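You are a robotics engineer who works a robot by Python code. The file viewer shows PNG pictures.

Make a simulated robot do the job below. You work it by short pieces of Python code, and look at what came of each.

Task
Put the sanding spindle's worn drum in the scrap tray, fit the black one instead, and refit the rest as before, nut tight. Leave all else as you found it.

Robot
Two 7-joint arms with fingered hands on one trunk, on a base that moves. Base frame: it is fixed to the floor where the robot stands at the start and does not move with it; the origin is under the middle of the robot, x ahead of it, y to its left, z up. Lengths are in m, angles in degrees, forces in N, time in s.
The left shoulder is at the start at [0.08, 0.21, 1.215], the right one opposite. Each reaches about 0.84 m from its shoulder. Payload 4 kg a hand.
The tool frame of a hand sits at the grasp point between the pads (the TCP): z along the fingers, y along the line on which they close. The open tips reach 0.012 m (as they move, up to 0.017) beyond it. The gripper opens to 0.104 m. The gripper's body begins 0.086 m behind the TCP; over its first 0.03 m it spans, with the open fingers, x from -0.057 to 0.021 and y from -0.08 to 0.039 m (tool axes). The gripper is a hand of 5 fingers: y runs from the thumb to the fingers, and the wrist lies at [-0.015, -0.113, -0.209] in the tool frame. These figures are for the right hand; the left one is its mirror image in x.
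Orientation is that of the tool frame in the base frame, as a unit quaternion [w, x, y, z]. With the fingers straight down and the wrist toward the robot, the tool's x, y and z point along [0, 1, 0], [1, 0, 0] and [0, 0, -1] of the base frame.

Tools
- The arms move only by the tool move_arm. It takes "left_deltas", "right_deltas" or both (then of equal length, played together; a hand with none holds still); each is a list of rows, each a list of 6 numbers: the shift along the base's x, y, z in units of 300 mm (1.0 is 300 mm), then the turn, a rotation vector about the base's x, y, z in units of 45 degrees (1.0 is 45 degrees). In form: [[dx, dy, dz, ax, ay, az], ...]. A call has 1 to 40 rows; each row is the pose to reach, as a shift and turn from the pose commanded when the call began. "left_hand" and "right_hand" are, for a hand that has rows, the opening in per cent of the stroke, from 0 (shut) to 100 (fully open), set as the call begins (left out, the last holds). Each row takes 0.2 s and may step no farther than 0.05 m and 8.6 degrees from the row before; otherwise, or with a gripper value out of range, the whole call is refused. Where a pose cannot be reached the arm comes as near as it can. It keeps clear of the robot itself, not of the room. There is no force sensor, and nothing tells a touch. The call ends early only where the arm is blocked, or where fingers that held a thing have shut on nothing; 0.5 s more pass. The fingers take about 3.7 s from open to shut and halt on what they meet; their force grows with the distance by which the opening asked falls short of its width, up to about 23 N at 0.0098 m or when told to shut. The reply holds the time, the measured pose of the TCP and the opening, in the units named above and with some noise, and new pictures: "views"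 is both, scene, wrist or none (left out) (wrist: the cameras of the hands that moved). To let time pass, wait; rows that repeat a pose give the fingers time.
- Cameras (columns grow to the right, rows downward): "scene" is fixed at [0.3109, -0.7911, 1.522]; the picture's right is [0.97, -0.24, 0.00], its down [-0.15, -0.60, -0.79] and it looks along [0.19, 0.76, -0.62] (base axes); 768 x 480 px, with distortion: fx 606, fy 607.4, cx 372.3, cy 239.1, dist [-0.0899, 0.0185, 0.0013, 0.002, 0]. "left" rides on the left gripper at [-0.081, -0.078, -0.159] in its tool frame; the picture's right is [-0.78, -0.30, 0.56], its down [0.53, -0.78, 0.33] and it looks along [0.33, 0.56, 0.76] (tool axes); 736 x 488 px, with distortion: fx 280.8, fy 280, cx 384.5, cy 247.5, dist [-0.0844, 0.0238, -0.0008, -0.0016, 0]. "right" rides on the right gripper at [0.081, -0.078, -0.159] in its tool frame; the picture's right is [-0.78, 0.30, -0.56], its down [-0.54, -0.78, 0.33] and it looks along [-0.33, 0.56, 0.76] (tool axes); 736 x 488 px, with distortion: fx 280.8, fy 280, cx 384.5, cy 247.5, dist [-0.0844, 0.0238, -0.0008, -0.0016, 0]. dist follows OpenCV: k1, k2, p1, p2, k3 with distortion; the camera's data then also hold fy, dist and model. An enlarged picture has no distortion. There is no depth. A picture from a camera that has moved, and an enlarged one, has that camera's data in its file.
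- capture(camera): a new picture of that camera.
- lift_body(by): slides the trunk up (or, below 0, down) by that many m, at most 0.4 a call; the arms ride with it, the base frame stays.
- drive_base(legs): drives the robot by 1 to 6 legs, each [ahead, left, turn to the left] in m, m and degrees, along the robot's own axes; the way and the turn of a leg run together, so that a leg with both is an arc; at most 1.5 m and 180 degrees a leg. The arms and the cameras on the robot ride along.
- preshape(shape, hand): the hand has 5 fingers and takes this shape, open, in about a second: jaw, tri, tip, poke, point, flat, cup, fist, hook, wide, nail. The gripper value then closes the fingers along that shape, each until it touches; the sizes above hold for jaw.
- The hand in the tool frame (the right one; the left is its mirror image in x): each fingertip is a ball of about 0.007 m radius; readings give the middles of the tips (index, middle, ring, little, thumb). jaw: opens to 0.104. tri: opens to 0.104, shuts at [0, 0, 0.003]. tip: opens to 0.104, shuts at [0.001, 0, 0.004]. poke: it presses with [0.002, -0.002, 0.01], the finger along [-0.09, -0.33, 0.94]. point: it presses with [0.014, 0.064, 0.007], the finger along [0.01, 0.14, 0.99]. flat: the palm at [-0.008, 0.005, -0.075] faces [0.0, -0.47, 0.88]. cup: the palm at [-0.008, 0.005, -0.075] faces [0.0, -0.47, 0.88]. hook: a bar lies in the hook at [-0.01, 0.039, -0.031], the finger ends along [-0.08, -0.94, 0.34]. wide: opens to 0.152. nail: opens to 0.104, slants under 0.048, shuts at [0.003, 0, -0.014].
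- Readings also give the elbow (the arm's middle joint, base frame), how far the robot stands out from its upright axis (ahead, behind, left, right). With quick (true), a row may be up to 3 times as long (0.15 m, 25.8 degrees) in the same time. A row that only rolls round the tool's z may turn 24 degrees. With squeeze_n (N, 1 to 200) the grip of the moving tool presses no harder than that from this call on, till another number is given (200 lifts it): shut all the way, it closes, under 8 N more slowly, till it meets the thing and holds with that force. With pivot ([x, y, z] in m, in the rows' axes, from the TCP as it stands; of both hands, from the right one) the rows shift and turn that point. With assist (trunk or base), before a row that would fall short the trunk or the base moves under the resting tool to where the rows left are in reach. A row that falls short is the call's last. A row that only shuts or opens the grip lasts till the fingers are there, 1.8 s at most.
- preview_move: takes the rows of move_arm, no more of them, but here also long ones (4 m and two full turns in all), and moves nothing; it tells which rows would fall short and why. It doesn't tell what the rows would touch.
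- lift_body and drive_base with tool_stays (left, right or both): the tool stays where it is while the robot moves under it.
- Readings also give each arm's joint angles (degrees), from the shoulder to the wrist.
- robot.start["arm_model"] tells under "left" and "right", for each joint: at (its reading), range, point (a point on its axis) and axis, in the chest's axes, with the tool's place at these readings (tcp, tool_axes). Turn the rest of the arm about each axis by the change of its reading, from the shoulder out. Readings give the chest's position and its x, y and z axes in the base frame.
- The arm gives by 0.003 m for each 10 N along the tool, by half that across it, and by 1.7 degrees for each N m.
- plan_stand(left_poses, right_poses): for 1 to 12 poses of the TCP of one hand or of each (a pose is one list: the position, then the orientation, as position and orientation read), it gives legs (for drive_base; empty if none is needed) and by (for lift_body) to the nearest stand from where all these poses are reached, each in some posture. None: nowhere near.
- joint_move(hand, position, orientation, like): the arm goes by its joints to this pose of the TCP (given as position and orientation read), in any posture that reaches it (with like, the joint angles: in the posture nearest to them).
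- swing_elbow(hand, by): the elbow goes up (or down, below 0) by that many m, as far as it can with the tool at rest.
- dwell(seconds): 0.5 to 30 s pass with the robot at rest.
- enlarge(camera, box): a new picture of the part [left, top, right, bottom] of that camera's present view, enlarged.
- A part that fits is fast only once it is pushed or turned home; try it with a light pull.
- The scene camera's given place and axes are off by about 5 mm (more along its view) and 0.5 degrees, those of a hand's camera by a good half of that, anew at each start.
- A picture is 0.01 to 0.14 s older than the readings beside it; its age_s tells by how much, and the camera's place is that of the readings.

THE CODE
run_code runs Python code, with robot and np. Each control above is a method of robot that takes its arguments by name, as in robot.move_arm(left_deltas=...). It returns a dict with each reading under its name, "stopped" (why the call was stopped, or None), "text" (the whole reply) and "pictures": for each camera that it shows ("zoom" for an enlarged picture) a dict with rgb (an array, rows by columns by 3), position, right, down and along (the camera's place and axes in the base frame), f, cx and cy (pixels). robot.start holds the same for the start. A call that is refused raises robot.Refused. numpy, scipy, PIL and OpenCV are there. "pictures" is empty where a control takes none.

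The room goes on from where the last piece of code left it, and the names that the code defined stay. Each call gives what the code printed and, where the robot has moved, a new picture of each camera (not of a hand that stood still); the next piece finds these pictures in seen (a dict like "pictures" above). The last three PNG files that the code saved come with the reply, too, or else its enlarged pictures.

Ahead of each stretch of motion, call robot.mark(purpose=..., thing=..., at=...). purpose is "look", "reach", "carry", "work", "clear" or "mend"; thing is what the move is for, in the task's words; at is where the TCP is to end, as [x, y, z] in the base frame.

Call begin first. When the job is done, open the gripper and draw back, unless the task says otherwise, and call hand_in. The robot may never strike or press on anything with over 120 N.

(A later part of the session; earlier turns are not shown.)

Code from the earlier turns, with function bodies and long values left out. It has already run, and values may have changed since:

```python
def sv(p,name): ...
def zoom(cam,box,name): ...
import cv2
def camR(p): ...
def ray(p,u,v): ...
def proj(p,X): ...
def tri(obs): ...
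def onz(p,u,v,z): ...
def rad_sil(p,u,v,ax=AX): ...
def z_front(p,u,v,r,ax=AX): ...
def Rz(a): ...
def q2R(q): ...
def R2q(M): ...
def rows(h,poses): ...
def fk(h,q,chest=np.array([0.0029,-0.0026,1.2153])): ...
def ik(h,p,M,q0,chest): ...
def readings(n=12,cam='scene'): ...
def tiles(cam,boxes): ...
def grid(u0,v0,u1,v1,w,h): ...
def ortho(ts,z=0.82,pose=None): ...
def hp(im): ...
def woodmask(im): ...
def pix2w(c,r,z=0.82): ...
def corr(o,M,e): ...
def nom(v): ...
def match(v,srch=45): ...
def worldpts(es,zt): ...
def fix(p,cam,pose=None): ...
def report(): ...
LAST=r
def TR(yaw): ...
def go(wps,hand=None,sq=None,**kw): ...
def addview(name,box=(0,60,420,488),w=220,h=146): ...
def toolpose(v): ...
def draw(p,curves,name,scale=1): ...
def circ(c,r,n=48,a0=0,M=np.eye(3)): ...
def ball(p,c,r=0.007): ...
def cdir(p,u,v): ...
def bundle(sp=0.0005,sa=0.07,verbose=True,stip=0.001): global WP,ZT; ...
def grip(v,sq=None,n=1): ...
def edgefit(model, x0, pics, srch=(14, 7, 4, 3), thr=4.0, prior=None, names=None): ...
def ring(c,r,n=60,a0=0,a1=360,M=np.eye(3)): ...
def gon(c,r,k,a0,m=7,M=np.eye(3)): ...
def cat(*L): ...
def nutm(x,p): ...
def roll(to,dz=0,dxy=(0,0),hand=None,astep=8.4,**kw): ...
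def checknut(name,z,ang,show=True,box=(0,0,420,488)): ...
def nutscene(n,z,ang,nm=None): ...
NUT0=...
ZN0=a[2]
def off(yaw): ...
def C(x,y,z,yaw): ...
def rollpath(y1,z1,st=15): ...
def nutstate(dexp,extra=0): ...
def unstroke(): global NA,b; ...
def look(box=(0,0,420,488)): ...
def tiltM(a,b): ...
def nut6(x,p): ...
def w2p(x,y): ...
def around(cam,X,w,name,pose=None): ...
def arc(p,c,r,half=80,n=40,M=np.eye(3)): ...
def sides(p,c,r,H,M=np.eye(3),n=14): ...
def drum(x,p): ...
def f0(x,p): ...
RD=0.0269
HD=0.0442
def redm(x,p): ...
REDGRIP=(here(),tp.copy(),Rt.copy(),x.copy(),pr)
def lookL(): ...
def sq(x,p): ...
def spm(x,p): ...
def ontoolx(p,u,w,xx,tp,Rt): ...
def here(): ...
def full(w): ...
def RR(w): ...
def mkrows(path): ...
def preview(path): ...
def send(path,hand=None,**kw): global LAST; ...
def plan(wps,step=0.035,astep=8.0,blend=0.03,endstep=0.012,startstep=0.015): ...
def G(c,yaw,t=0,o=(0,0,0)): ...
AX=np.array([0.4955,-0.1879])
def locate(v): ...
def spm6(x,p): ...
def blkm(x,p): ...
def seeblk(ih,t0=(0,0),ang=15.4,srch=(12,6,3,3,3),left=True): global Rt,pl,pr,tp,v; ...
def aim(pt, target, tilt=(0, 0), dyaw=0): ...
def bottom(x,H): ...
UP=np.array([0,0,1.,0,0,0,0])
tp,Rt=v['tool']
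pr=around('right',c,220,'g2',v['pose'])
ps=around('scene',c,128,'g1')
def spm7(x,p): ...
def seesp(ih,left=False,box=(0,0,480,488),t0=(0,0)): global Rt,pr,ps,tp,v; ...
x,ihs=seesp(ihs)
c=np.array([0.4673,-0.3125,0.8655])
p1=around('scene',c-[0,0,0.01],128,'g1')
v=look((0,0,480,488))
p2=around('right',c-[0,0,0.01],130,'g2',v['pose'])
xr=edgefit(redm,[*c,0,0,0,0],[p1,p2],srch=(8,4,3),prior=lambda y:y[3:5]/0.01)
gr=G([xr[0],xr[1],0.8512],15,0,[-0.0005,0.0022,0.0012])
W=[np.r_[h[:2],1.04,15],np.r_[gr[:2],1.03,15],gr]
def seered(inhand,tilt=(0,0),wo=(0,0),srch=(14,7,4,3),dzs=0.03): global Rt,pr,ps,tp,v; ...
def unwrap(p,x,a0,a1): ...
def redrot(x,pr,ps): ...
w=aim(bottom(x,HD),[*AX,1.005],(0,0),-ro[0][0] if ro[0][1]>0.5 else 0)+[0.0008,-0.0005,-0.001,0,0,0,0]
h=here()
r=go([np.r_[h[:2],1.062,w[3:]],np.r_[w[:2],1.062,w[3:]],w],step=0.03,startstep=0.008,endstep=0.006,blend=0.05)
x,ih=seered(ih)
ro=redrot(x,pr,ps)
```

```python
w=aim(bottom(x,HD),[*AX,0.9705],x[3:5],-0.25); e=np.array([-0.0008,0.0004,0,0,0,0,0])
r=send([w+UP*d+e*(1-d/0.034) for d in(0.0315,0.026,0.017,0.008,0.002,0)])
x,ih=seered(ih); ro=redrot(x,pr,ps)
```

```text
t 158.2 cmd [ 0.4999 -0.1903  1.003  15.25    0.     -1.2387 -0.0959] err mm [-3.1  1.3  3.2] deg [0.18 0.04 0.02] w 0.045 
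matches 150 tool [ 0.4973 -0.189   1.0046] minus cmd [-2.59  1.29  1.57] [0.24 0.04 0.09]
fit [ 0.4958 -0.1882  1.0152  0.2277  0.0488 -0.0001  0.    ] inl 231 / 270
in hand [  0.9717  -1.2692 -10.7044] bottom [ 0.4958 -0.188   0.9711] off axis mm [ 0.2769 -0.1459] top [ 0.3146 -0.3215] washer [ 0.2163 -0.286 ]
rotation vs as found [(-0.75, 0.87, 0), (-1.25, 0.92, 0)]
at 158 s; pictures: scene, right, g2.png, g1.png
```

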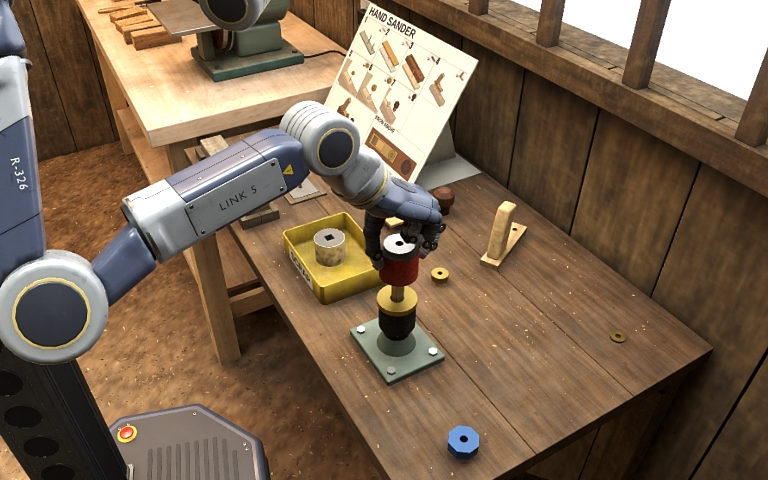

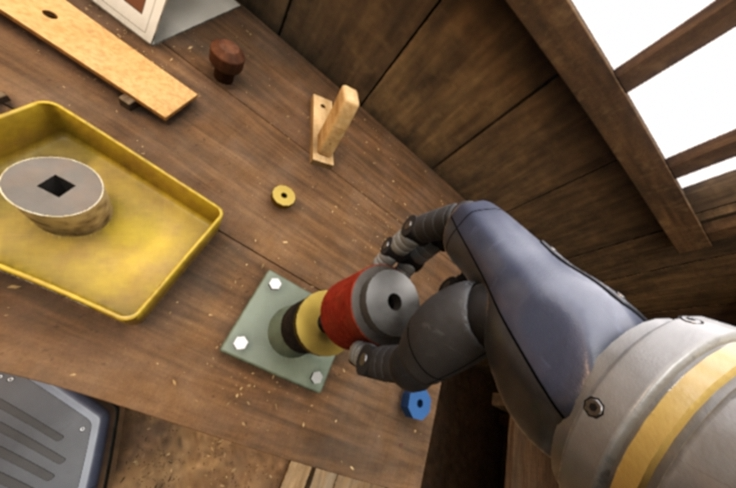

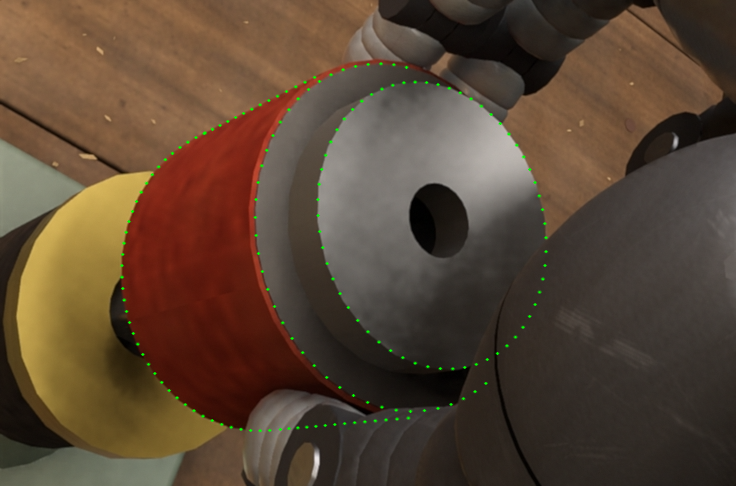

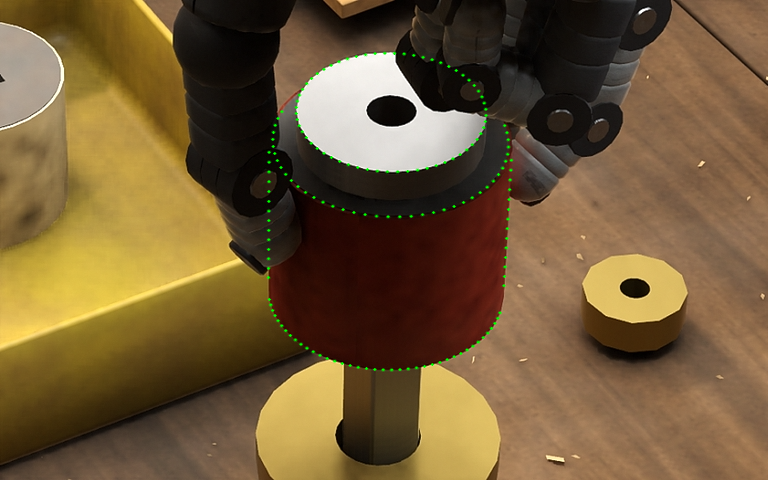

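```python
w=aim(bottom(x,HD),[*AX,0.9615],(0,0),0.9)
r=send([w+UP*d for d in(0.0075,0.005,0.0025,0)])
x,ih=seered(ih)
```

```text
t 159.4 cmd [ 0.4996 -0.1901  0.9934 16.15    0.     -1.2387 -0.0959] err mm [-2.4  2.4  2.5] deg [ 0.34  0.05 -0.05] w 0.045 
matches 144 tool [ 0.4974 -0.1881  0.9949] minus cmd [-2.23  2.07  1.51] [0.36 0.2  0.07]
fit [ 0.496  -0.1877  1.0059  0.0319  0.4222 -0.0001  0.0001] inl 247 / 274
in hand [  0.5618  -1.3306 -10.9184] bottom [ 0.4957 -0.1877  0.9617] off axis mm [0.1702 0.2017] top [0.4959 0.1771] washer [0.4157 0.2375]
at 159 s; pictures: scene, right, g2.png, g1.png
```

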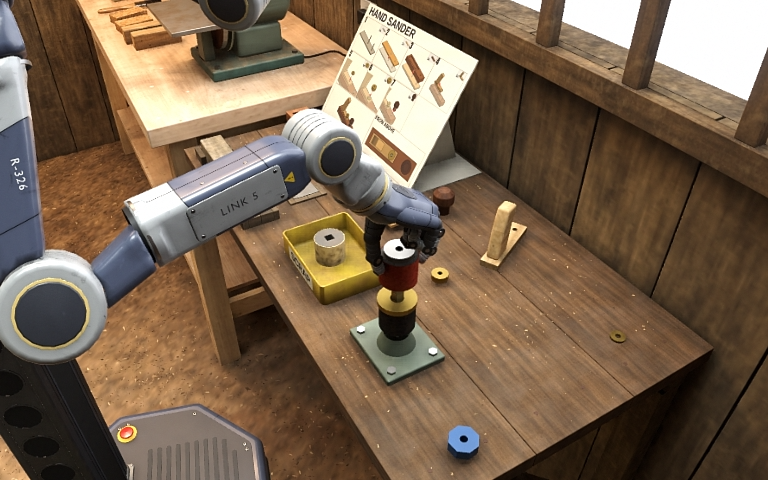

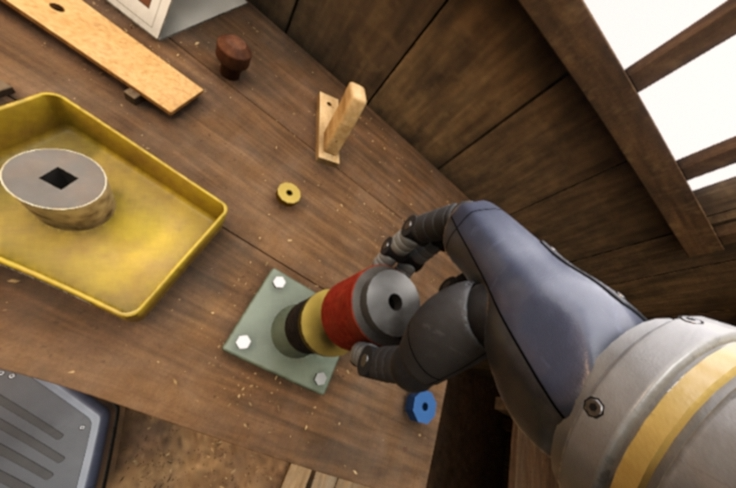

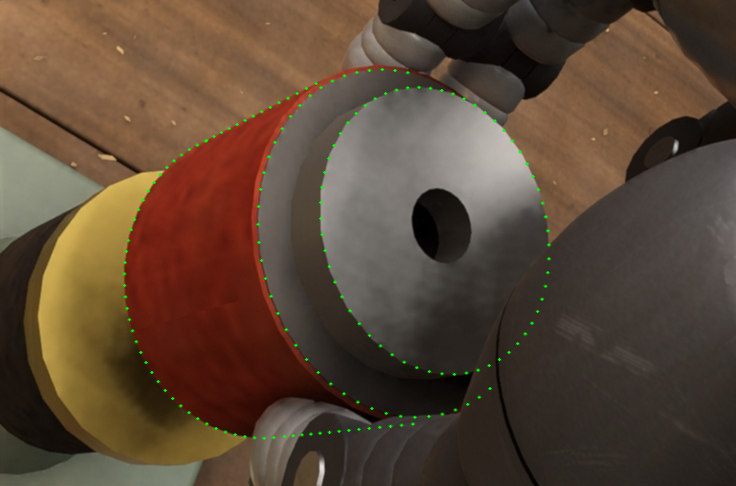

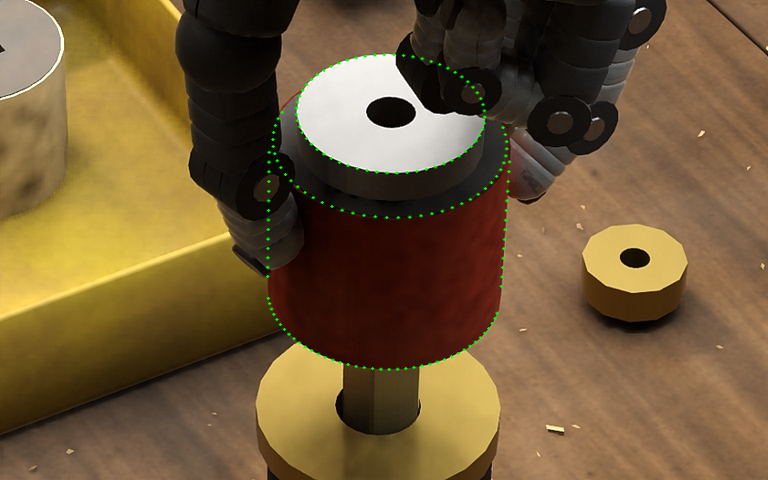

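```python
w=aim(x[:3],[*AX,0.9905])
r=send([w+UP*d for d in(0.012,0.008,0.005,0.002,0)])
x,ih=seered(ih)
y=edgefit(lambda y,p:ring(y[:3],0.0209,60,M=tiltM(y[3],y[4])),[*(x[:3]+[0,0,0.0083]),0,0],[pr,ps],srch=(14,7,3))
if abs(y[2]-x[2]-0.0083)<0.0008 and np.abs(y[3:5]).max()<2 and abs(x[2]-0.9905)<0.002:
    w=aim(x[:3],[*AX,0.9703-0.0013])+[0,0.0004,0,0,0,0,0]
    r=send([w+UP*d for d in(0.017,0.010,0.004,0.001,0)])
    x,ih=seered(ih)
```

```text
t 160.5 cmd [ 0.4991 -0.1903  0.9781 16.15    0.     -1.2387 -0.0959] err mm [-2.3  1.8  2.3] deg [ 0.34  0.05 -0.05] w 0.0452 
matches 140 tool [ 0.4977 -0.1879  0.9809] minus cmd [-1.41  2.36  2.79] [0.35 0.18 0.05]
fit [ 0.496  -0.1877  0.9918 -0.2511  0.4343 -0.0001  0.0001] inl 242 / 271
in hand [  0.5751  -1.6356 -10.9401] bottom [ 0.4957 -0.1879  0.9476] off axis mm [0.1829 0.0224] top [0.5179 0.2161] washer [0.3929 0.2635]
fit [ 0.496  -0.1876  1.0001 -0.4101  0.4301] inl 93 / 98
t 161.8 cmd [ 0.4986 -0.1901  0.9553 16.15    0.     -1.2387 -0.0959] err mm [-1.1  1.6  3.9] deg [ 0.37 -0.11  0.11] w 0.0444 
matches 135 tool [ 0.4976 -0.1891  0.9592] minus cmd [-1.05  1.03  3.94] [ 0.43 -0.1   0.09]
fit [ 0.4958 -0.1884  0.9705 -0.0124  0.1182 -0.0001  0.    ] inl 225 / 256
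in hand [  1.021   -1.5357 -11.3509] bottom [ 0.4957 -0.1884  0.9263] off axis mm [ 0.1918 -0.4939] top [ 0.283  -0.4843] washer [ 0.1767 -0.4423]
at 162 s; pictures: scene, right, g2.png, g1.png
```

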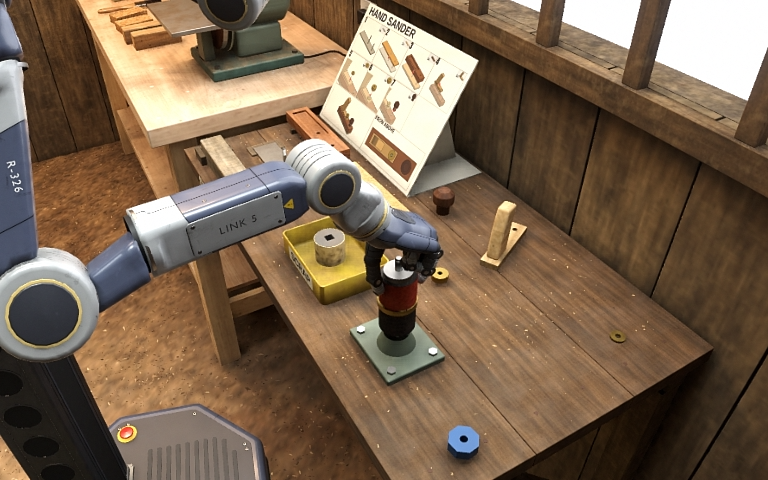

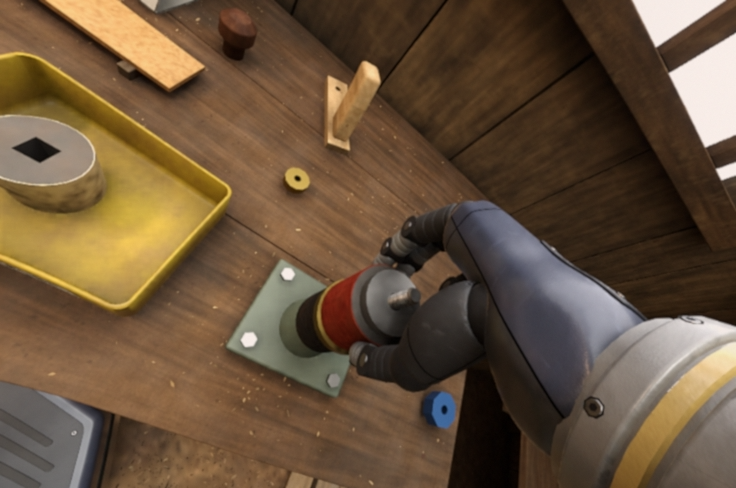

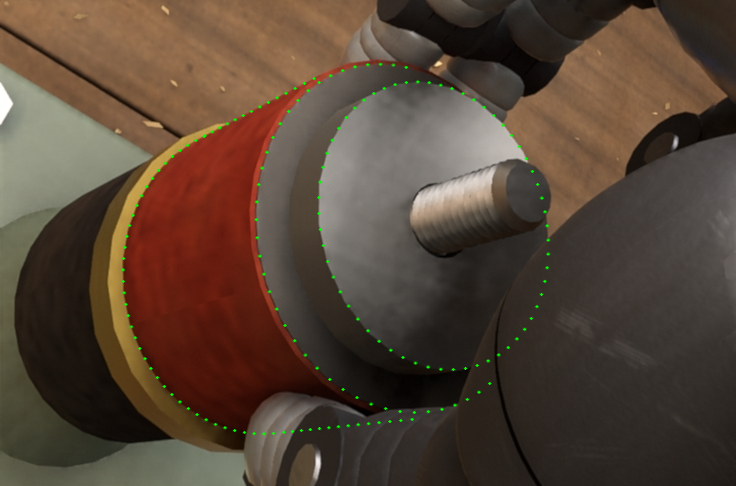

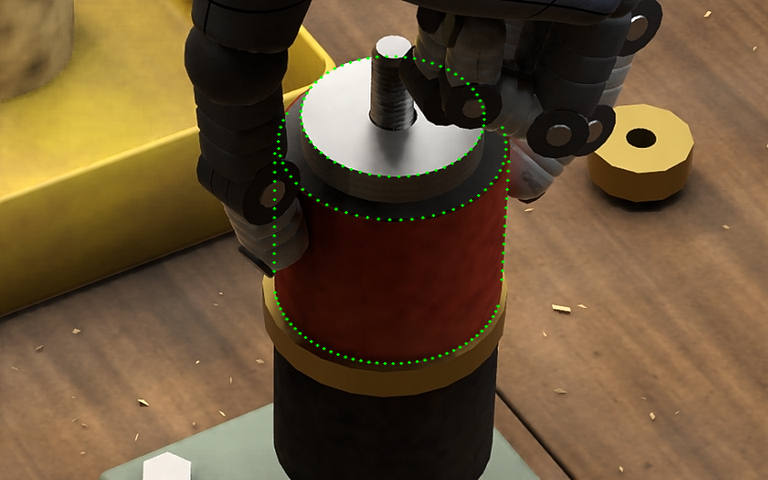

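```python
c=np.array([0.5314,-0.3803,0.8452]); p1=around('scene',c,128,'g1'); p2=around('right',c,90,'g2',v['pose'])
xn=edgefit(nut6,[*c,45,0,0],[p1,p2],srch=(14,7,3),prior=lambda y:y[4:6]/0.01)
robot.mark(purpose='clear',thing='red drum with washer',at=[*AX,1.03])
grip(64)
robot.mark(purpose='reach',thing='nut',at=[xn[0],xn[1],0.841])
yn=xn[3]-15; gn=full([0,0,0,yn]); gn[:3]=xn[:3]-RR(gn)@np.array([-0.0008,-0.0002,-0.004])-np.array([-0.0035,-0.0007,0.0012]); h=here()
r=go([np.r_[h[:2],1.04,17],[0.52,-0.32,1.02,yn-3],gn+UP*0.08,gn],hand=56,step=0.035,endstep=0.007,blend=0.025) if False else None
pa=plan([np.r_[h[:2],1.04,17],[0.52,-0.32,1.02,yn-3],gn+UP*0.08,gn],step=0.035,endstep=0.007,blend=0.025); print(preview(pa))
r=send(pa)
def seenut(ih,ang,t0=(0,0),box=(0,0,480,488),srch=(16,8,4,3),prior=None):
    global v,tp,Rt,pr,ps
    v=look(box); tp,Rt=v['tool']; c=tp+Rt@ih if np.linalg.norm(ih)<0.2 else ih
    pr=around('right',c,150,'g2',v['pose']); ps=around('scene',c-[0,0,0.015],128,'g1')
    x=edgefit(nut6,[*c,ang,*t0],[pr,ps],srch=srch,names=['g2','g1'],prior=prior); ih=(x[:3]-tp)@Rt; bt=x[:3]-tiltM(x[4],x[5])[:,2]*0.0242
    print('in hand',ih*1000,'rel angle',round((x[3]-here()[3])%45,1),'bottom',bt,'off axis mm',(bt[:2]-AX)*1000,'above seat',round((x[2]-NUT0[2])*1000,2)); return x,ih
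x,ihn=seenut(xn[:3],xn[3],srch=(6,3,3))
```

```text
fit [ 0.5313 -0.3803  0.8453 45.1007 -0.0006 -0.0002] inl 154 / 154
t 163.3 cmd [ 0.4986 -0.1901  0.9553 16.15    0.     -1.2387 -0.0959] err mm [-1.3  0.8  0.8] deg [ 0.28 -0.04  0.11] w 0.067 
[[0.0094, 0.0397, 0.0042], [-0.0076, 0.04, 0.0034], [0.0, -0.0418, 0.0031]]
every row is in reach
t 166.6 cmd [ 0.5346 -0.3788  0.8401 30.1007  0.      0.      0.    ] err mm [-2.   2.4  0.6] deg [ 0.06  0.1  -0.1 ] w 0.0671 
matches 154 tool [ 0.5322 -0.3771  0.8408] minus cmd [-2.39  1.7   0.66] [ 0.04  0.14 -0.04]
fit [ 0.5314 -0.3802  0.8452 45.1302 -0.0714 -0.1323] inl 121 / 126
in hand [-2.3058 -2.288  -4.4754] rel angle 15.0 bottom [ 0.5314 -0.3803  0.8211] off axis mm [  35.9321 -192.362 ] above seat -158.04
at 167 s; pictures: scene, right, g2.png, g1.png
```

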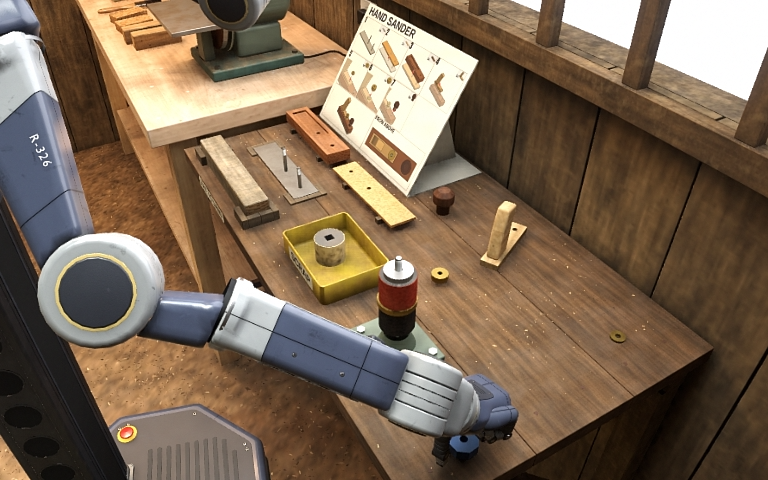

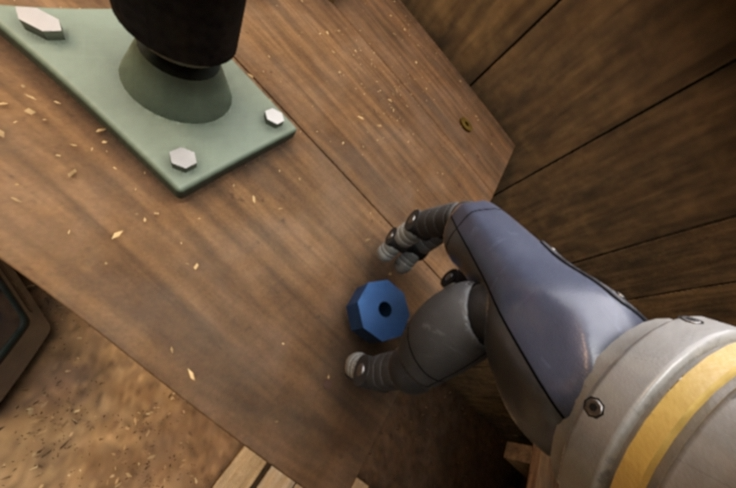

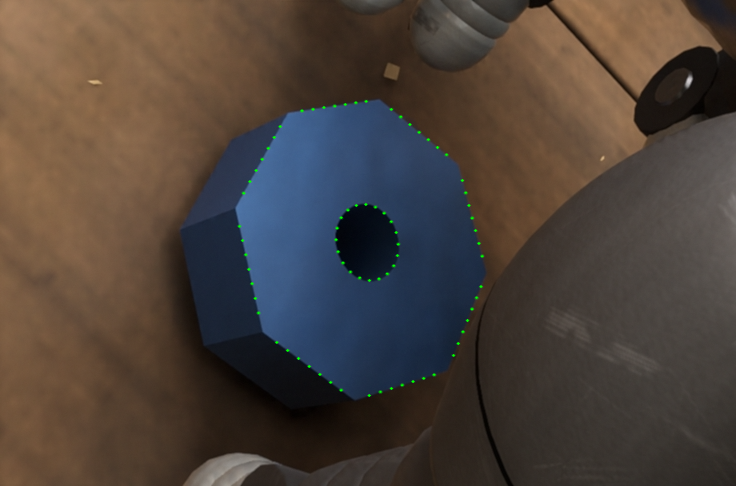

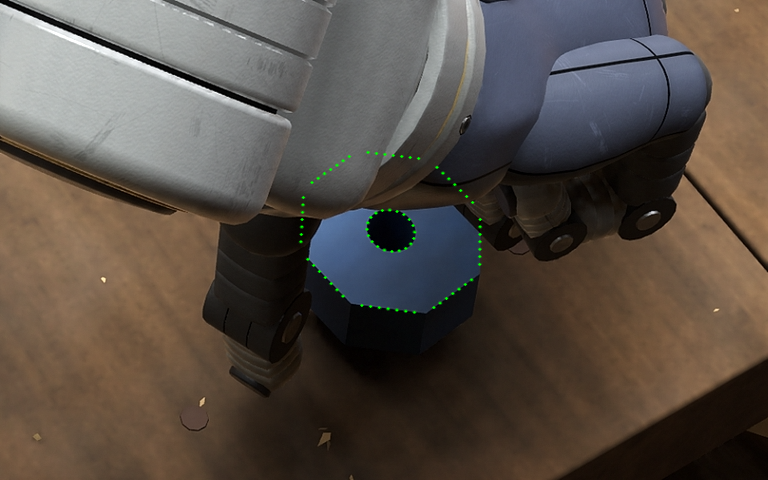

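```python
h=here()+[-0.0011,-0.0023,0.0002,0,0,0,0]
r=send([h]*4,0,squeeze_n=200)
if r['right_grip_width']>0.034: r=grip(0)
x,ihn=seenut(x[:3],x[3])
robot.mark(purpose='carry',thing='nut',at=[*AX,1.005])
w=full([0,0,0,180]); w[:3]=np.r_[AX,1.0035+0.0242]-RR(w)@ihn-np.array([-0.0008,0.0005,0.0012]); h=here()
pa=plan([np.r_[h[:2],0.93,35],[0.51,-0.28,1.05,110],np.r_[w[:2],1.048,175],w],startstep=0.01,endstep=0.006,blend=0.04); print(len(pa),preview(pa))
r=send(pa); print(r['right_joint angles'])
x,ihn=seenut(ihn,x[3]+150,box=(0,0,736,488))
```

```text
t 167.8 cmd [ 0.5335 -0.3811  0.8403 30.1007  0.      0.      0.    ] err mm [-1.4  2.8  1. ] deg [-0.1   0.06 -0.1 ] w 0.0367 
t 168.5 cmd [ 0.5335 -0.3811  0.8403 30.1007  0.      0.      0.    ] err mm [-1.5  2.7  0.8] deg [-0.1   0.06 -0.1 ] w 0.0302 
[[0.009, 0.0212, 0.0036], [-0.0087, 0.0215, 0.0033], [0.0012, -0.0265, 0.0029]]
matches 152 tool [ 0.5323 -0.379   0.8414] minus cmd [-1.23  2.13  1.11] [-0.01  0.14 -0.07]
fit [ 0.532  -0.3803  0.8455 43.3822 -0.4903 -0.0925] inl 104 / 109
in hand [-1.0118 -0.9506 -4.0787] rel angle 13.3 bottom [ 0.532  -0.3805  0.8213] off axis mm [  36.4862 -192.6152] above seat -157.78
23 every row is in reach
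t 173.7 cmd [  0.4953  -0.1894   1.0224 180.       0.       0.       0.    ] err mm [-0.3  3.5 -0.1] deg [0. 0. 0.] w 0.0278 
[15.6, 67.8, -83.7, 37.7, 85.8, -110.2, -156.0]
matches 40 tool [ 0.4956 -0.1872  1.0227] minus cmd [0.2  2.23 0.29] [-0.2  -0.03  0.06]
fit [  0.4969  -0.1865   1.0263 193.5373  -0.4047   0.2544] inl 110 / 139
in hand [-0.6718 -1.3581 -3.5581] rel angle 13.5 bottom [ 0.4968 -0.1867  1.0021] off axis mm [1.2991 1.2376] above seat 22.98
at 174 s; pictures: scene, right, g2.png, g1.png
```

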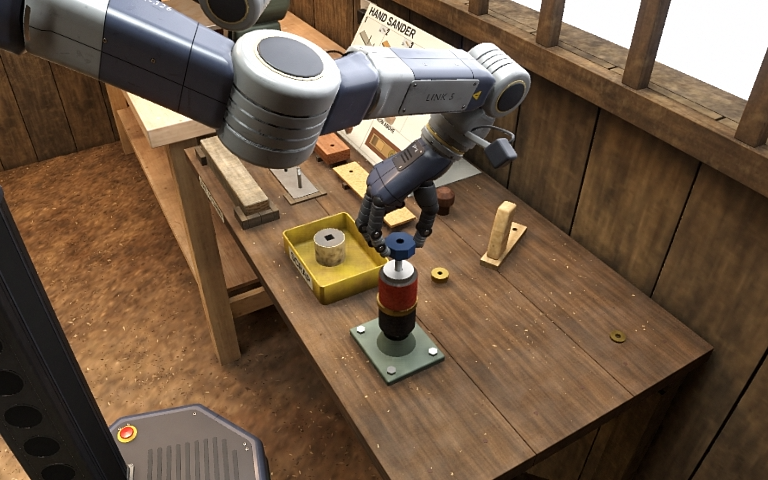

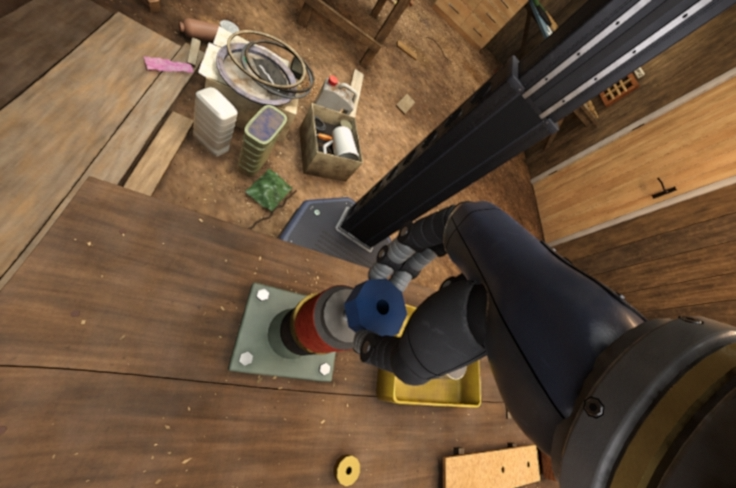

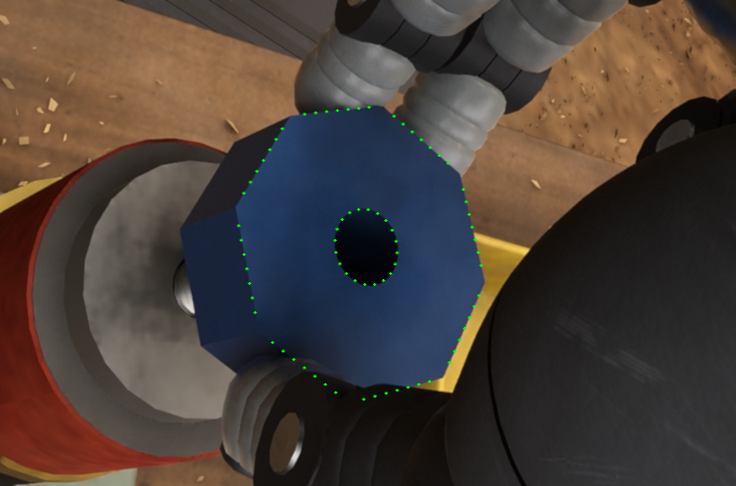

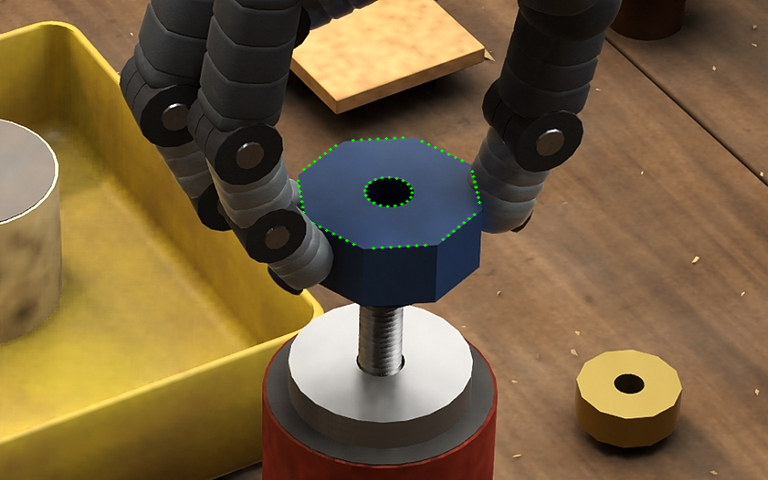

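```python
def nbot(x): return x[:3]-tiltM(x[4],x[5])[:,2]*0.0242
w=aim(nbot(x),[*AX,0.9948])
r=send([w+UP*d for d in(0.0063,0.005,0.003,0.001,0)])
x,ihn=seenut(ihn,x[3],box=(0,0,736,488))
```

```text
t 175.7 cmd [  0.4941  -0.1906   1.0152 180.       0.       0.       0.    ] err mm [-2.4  1.   0.5] deg [ 0.08 -0.08 -0.08] w 0.0281 
matches 40 tool [ 0.4938 -0.1898  1.015 ] minus cmd [-0.24  0.85 -0.11] [-0.15 -0.17 -0.  ]
fit [  0.4952  -0.1888   1.019  194.6652   1.2155  -0.662 ] inl 113 / 142
in hand [-0.9845 -1.3893 -3.9328] rel angle 14.7 bottom [ 0.4955 -0.1883  0.9948] off axis mm [-0.0297 -0.3928] above seat 15.69
at 176 s; pictures: scene, right, g2.png, g1.png
```

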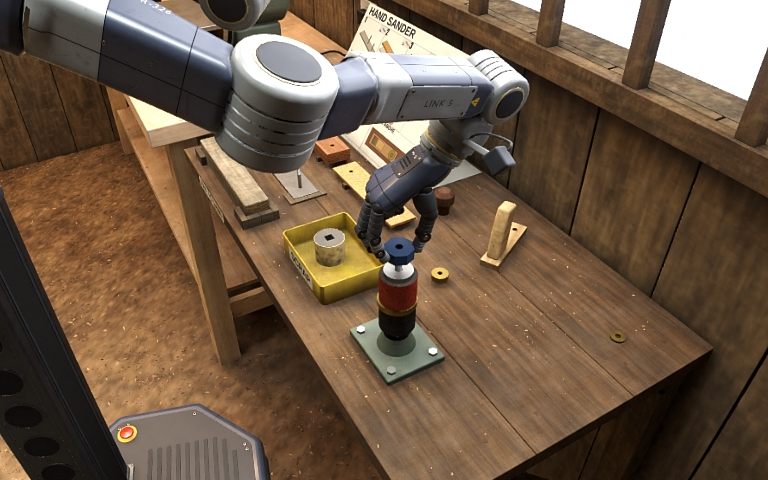

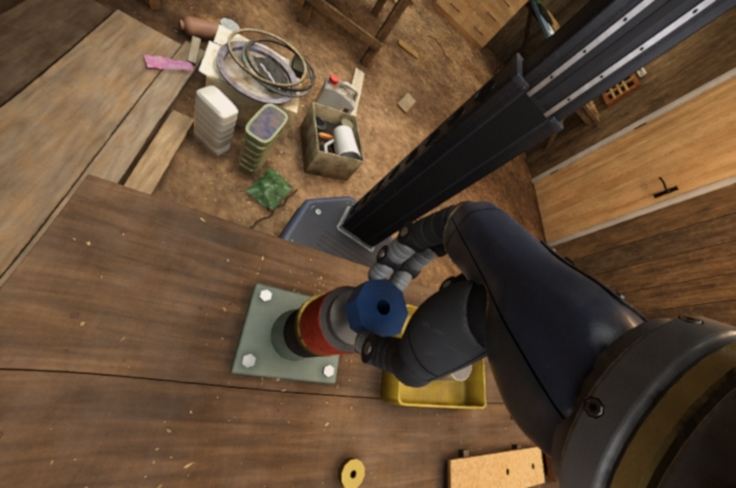

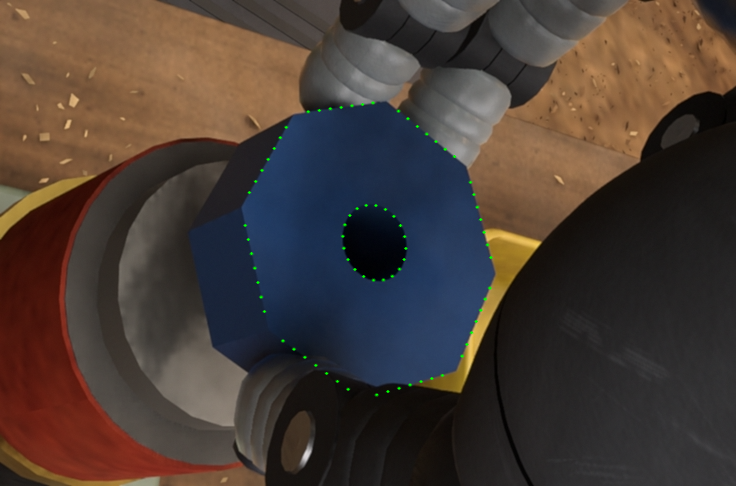

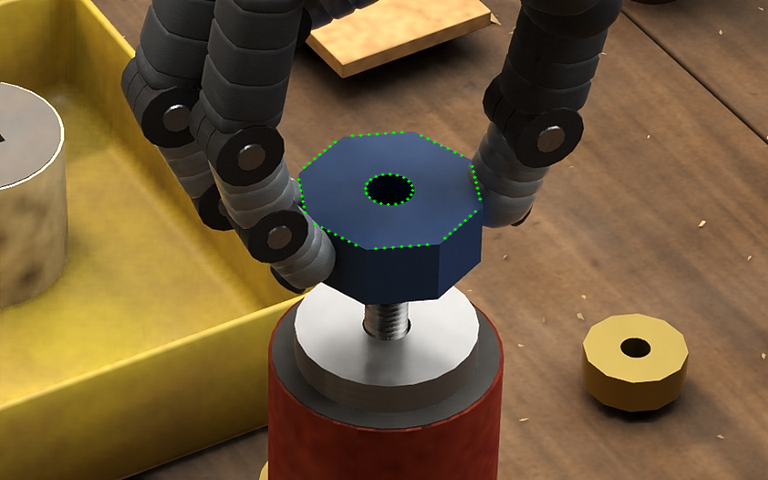

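```python
w=aim(x[:3],[*AX,NUT0[2]+0.0045])
r=send([w+UP*d for d in(0.009,0.0055,0.002,0)])
x,ihn=seenut(ihn,x[3],box=(0,0,736,488))
```

```text
t 176.6 cmd [  0.4944  -0.1897   1.004  180.       0.       0.       0.    ] err mm [-1.9  1.8  1.8] deg [-0.08  0.08 -0.08] w 0.028 
matches 36 tool [ 0.494  -0.1888  1.0052] minus cmd [-0.4   0.95  1.24] [-0.29 -0.04 -0.03]
fit [  0.4953  -0.1877   1.0093 194.7532   0.015   -0.0566] inl 114 / 142
in hand [-1.0679 -1.3707 -4.1346] rel angle 14.8 bottom [ 0.4954 -0.1877  0.9851] off axis mm [-0.145   0.2045] above seat 6.05
at 177 s; pictures: scene, right, g2.png, g1.png
```

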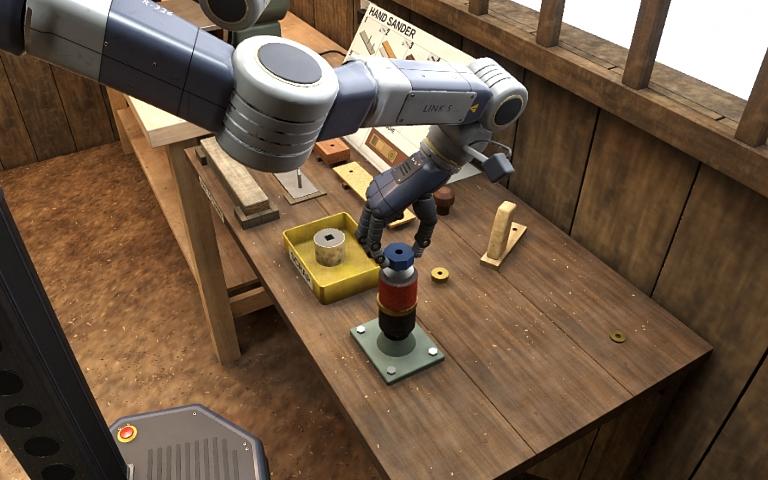

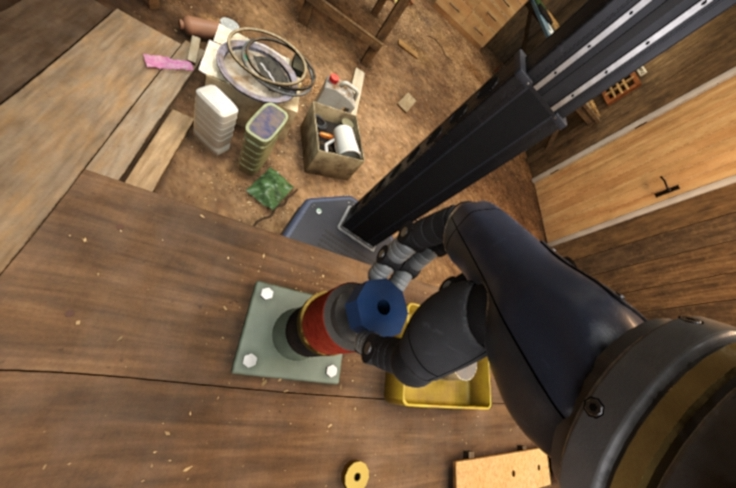

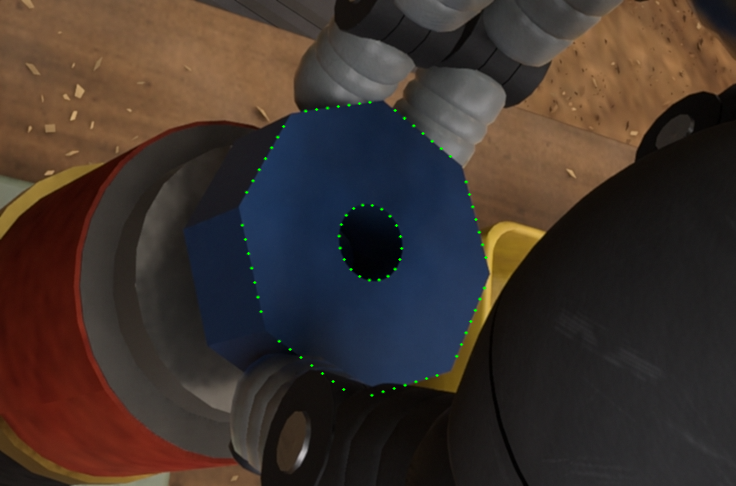

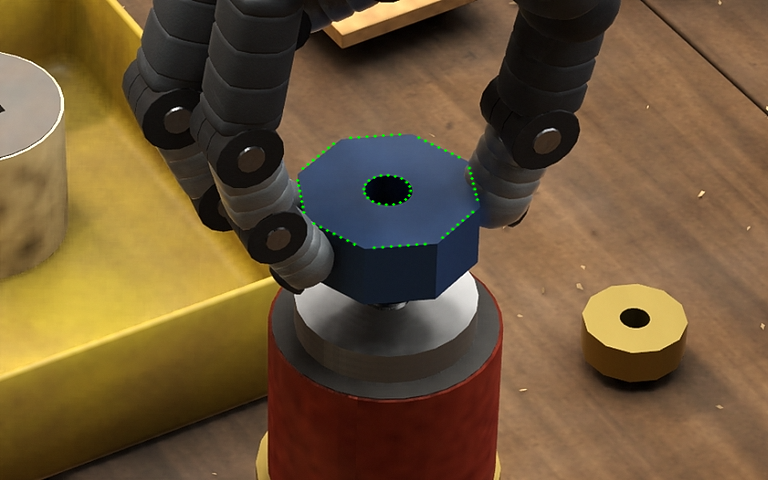

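```python
OT=np.array([[-1.4,1.3,0.6],[-1.6,1.4,1.5],[-2.3,1.9,1.7],[-2.9,2.1,1.7],[-2.0,1.1,1.1],[-0.7,1.1,0.3]])/1000
def rollpath(y1,z1,st=15,ih=(0,0)):
    h=here(); y0=h[3]; d=lambda y: TR(y)@np.r_[ih[0],ih[1],0]
    p0=h[:3]+off(y0)+d(y0); p1=np.r_[AX,z1]; L=abs(y1-y0); n=int(np.ceil(L/st+1)); w=np.ones(n); w[0]=w[-1]=0.5; s=np.cumsum(w)/w.sum()
    return [C(*(p0+(p1-p0)*t-d(y0+(y1-y0)*t)),y0+(y1-y0)*t) for t in s]
zoom('scene',[336,232,464,312],'g1'); b=nutscene('g1',x[2],x[3]); A0=b[3]; Z0=b[2]; print((Z0-ZN0)*1000)
def nutstate(dexp):
    global b
    zoom('scene',[336,232,464,312],'g1'); ang=b[3]+dexp
    vv=look((0,0,736,488)); pr=around('right',[*AX,b[2]],150,'g2',vv['pose'])
    b=edgefit(lambda x,p:nutm(np.r_[x,0.021,0.0052],p),[*NUT0[:2],b[2]+dexp/360*0.0015,ang],[fix('g1','scene'),pr],srch=(16,8,4,3),names=['g1','g2'],prior=lambda y:(y[:2]-NUT0[:2])/0.00003)
    print('turned',round(A0-b[3],1),'above old seat',round((b[2]-ZN0)*1000,2),'by pitch',round((Z0-ZN0)*1000-(A0-b[3])/360*1.5,2),'rel',round((b[3]-here()[3])%45,1),'in hand',(b[:3]-vv['tool'][0])@vv['tool'][1]*1000)
robot.mark(purpose='work',thing='nut',at=[*AX,0.9995])
pa=rollpath(-88,Z0-0.0041-0.0011-0.001,15,ihn); print(preview(pa))
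r=send(pa); print(r['right_joint angles'])
nutstate(-268)
```

```text
fit [  0.4956  -0.1878   1.0092 194.9375] inl 69 / 78
5.974478093013991
every row is in reach
t 180.9 cmd [  0.498   -0.1905   1.0024 -88.       0.       0.       0.    ] err mm [-1.2  0.5  2.2] deg [-0.11 -0.35 -0.17] w 0.0278 
[9.7, 34.7, -46.9, 72.2, -9.4, -114.5, 113.4]
matches 103 tool [ 0.4968 -0.1895  1.0042] minus cmd [-1.25  1.02  1.77] [-0.09 -0.44 -0.01]
fit [  0.4954  -0.1878   1.0084 -71.3965] inl 87 / 110
turned 266.3 above old seat 5.12 by pitch 4.86 rel 16.6 in hand [-1.3281 -1.7568 -4.2406]
at 181 s; pictures: scene, right, g1.png, g2.png
```

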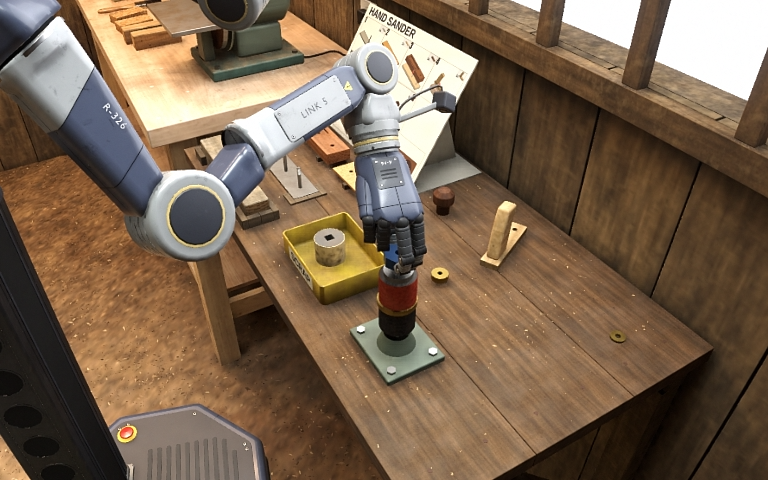

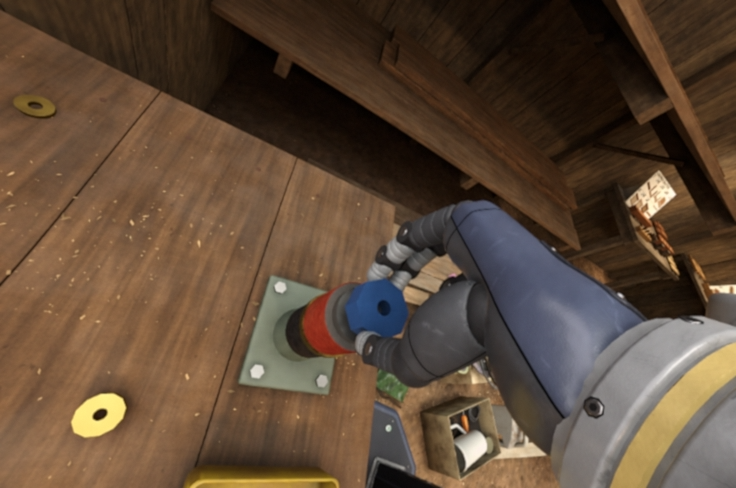

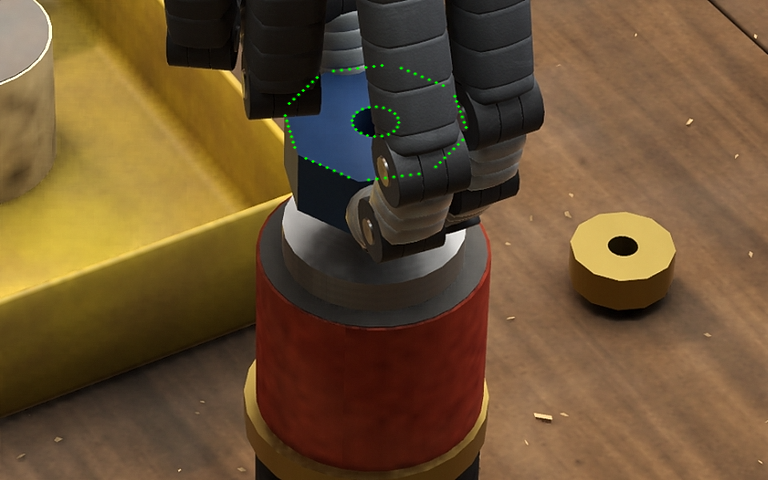

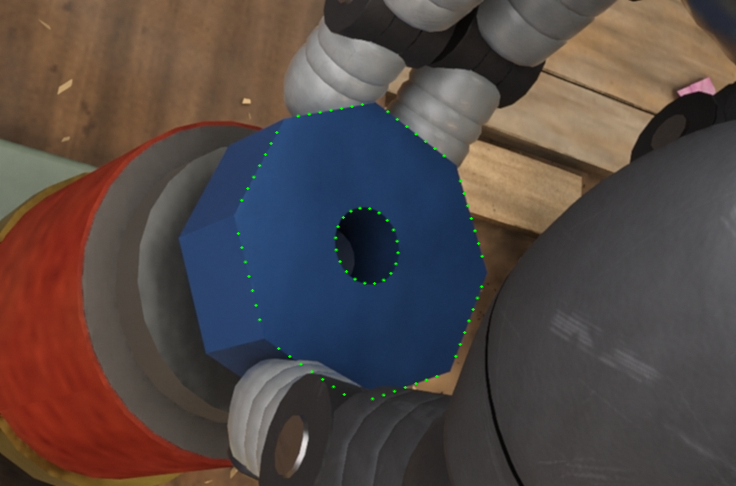

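```python
IH=(-0.0008,-0.0007)
def rewind(rel=15,ymax=186):
    global b
    y=b[3]-rel; y+=45*np.floor((ymax-y)/45)
    grip(52)
    if LAST['right_grip_width']<0.05: grip(52)
    pa=rollpath(y,b[2]-0.004,20,IH); assert 'every row' in preview(pa)
    r=send(pa); print(r['right_joint angles'])
    zoom('scene',[336,232,464,312],'g3'); b=nutscene('g3',b[2],b[3]); print('  scene: turned',round(A0-b[3],1),'above old seat',round((b[2]-ZN0)*1000,2),'by pitch',round((Z0-ZN0)*1000-(A0-b[3])/360*1.5,2))
    grip(0)
    if LAST['right_grip_width']>0.036: grip(0)
def screw(y1,st=15):
    d=y1-here()[3]; pa=rollpath(y1,b[2]-0.004+d/360*0.0015-0.0005,st,IH); assert 'every row' in preview(pa)
    r=send(pa); print(r['right_joint angles']); nutstate(d)
for i in range(3):
    rewind()
    assert abs((b[2]-Z0)*1000+(A0-b[3])/360*1.5)<0.5
    screw(-88)
```

```text
t 182.4 cmd [  0.498   -0.1905   1.0024 -88.       0.       0.       0.    ] err mm [-0.7  1.8  0.7] deg [ 0.12 -0.11  0.29] w 0.054 
[[0.0088, 0.0344, 0.0044], [-0.0086, 0.0343, 0.0044], [-0.0001, -0.0345, 0.0031]]
t 185.8 cmd [  0.4956  -0.1898   1.0041 183.6035   0.       0.       0.    ] err mm [-2.5  0.2  0.2] deg [-0.01  0.16  0.12] w 0.0539 
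[13.7, 66.9, -86.2, 34.6, 85.4, -108.3, -160.9]
fit [  0.4956  -0.1878   1.0081 -73.1141] inl 76 / 78
  scene: turned 268.1 above old seat 4.86 by pitch 4.86
t 187.5 cmd [  0.4956  -0.1898   1.0041 183.6035   0.       0.       0.    ] err mm [-1.8  0.4  0.6] deg [-0.01  0.16 -0.36] w 0.0283 
[[0.009, 0.0204, 0.0033], [-0.0078, 0.022, 0.0045], [0.0002, -0.0254, 0.0032]]
t 191.9 cmd [  0.4977  -0.1899   1.0018 -88.       0.       0.       0.    ] err mm [-0.9  0.1  1.9] deg [-0.34 -0.01 -0.05] w 0.0268 
[9.3, 35.0, -46.9, 71.8, -9.2, -114.7, 113.7]
matches 105 tool [ 0.4985 -0.1882  1.0032] minus cmd [0.79 1.65 1.35] [-0.27 -0.29 -0.05]
fit [   0.4953   -0.1878    1.0072 -340.5856] inl 83 / 109
turned 535.5 above old seat 3.9 by pitch 3.74 rel 17.4 in hand [-3.1946 -0.5548 -3.9894]
t 193.4 cmd [  0.4977  -0.1899   1.0018 -88.       0.       0.       0.    ] err mm [-2.2  2.1  2.6] deg [-0.23 -0.12  0.06] w 0.0548 
[[0.0091, 0.0331, 0.0045], [-0.01, 0.0347, 0.0039], [-0.0003, -0.0359, 0.0023]]
t 197.0 cmd [  0.4956  -0.1899   1.0028 184.4144   0.       0.       0.    ] err mm [-2.2  2.6  1.2] deg [-0.01  0.16  0.04] w 0.0549 
[13.2, 66.9, -85.9, 34.2, 84.7, -108.6, -161.6]
fit [   0.4956   -0.1878    1.007  -340.7696] inl 76 / 77
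  scene: turned 535.7 above old seat 3.74 by pitch 3.74
t 199.2 cmd [  0.4956  -0.1899   1.0028 184.4144   0.       0.       0.    ] err mm [-2.1  2.3  0.7] deg [-0.01  0.32 -0.12] w 0.0296 
[[0.0084, 0.0208, 0.0038], [-0.01, 0.0229, 0.0031], [-0.0006, -0.0249, 0.0032]]
t 203.6 cmd [  0.4977  -0.1899   1.0007 -88.       0.       0.       0.    ] err mm [-2.2  1.8  2.8] deg [ 0.   0.  -0.4] w 0.0276 
[9.9, 35.2, -48.0, 71.9, -8.3, -114.9, 114.3]
matches 103 tool [ 0.4968 -0.1882  1.0022] minus cmd [-0.9   1.66  1.46] [-0.16 -0.21 -0.21]
fit [   0.4954   -0.1878    1.0061 -613.3517] inl 90 / 113
turned 808.3 above old seat 2.87 by pitch 2.61 rel 14.6 in hand [-1.4457 -0.4361 -3.9616]
t 205.7 cmd [  0.4977  -0.1899   1.0007 -88.       0.       0.       0.    ] err mm [-2.2  1.4  2.8] deg [-0.    0.11  0.06] w 0.0539 
[[0.0087, 0.0346, 0.0042], [-0.0097, 0.0338, 0.0038], [-0.0004, -0.0345, 0.0025]]
t 209.2 cmd [  0.4956  -0.1898   1.0018 181.6483   0.       0.       0.    ] err mm [ 0.5 -0.2  0.4] deg [ 0.16  0.16 -0.03] w 0.0539 
[13.6, 67.2, -87.0, 33.4, 87.0, -107.5, -160.2]
fit [   0.4956   -0.1878    1.0059 -613.9861] inl 75 / 77
  scene: turned 808.9 above old seat 2.61 by pitch 2.6
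t 211.4 cmd [  0.4956  -0.1898   1.0018 181.6483   0.       0.       0.    ] err mm [ 0.1 -0.2  0.5] deg [-0.    0.16 -0.19] w 0.0301 
[[0.0095, 0.022, 0.0043], [-0.0091, 0.0236, 0.0039], [-0.0002, -0.0238, 0.0028]]
t 215.7 cmd [  0.4977  -0.1899   0.9996 -88.       0.       0.       0.    ] err mm [-1.9  2.3  1.2] deg [ 0.01 -0.34 -0.4 ] w 0.0286 
[10.1, 35.0, -48.4, 71.9, -8.1, -114.4, 114.9]
matches 102 tool [ 0.4973 -0.1876  1.0009] minus cmd [-0.39  2.27  1.28] [-0.04 -0.5  -0.37]
fit [   0.4952   -0.1877    1.005  -882.7674] inl 79 / 110
turned 1077.7 above old seat 1.71 by pitch 1.48 rel 15.2 in hand [-2.0638  0.0658 -4.1153]
at 216 s; pictures: scene, right, g3.png, g1.png, g2.png
```

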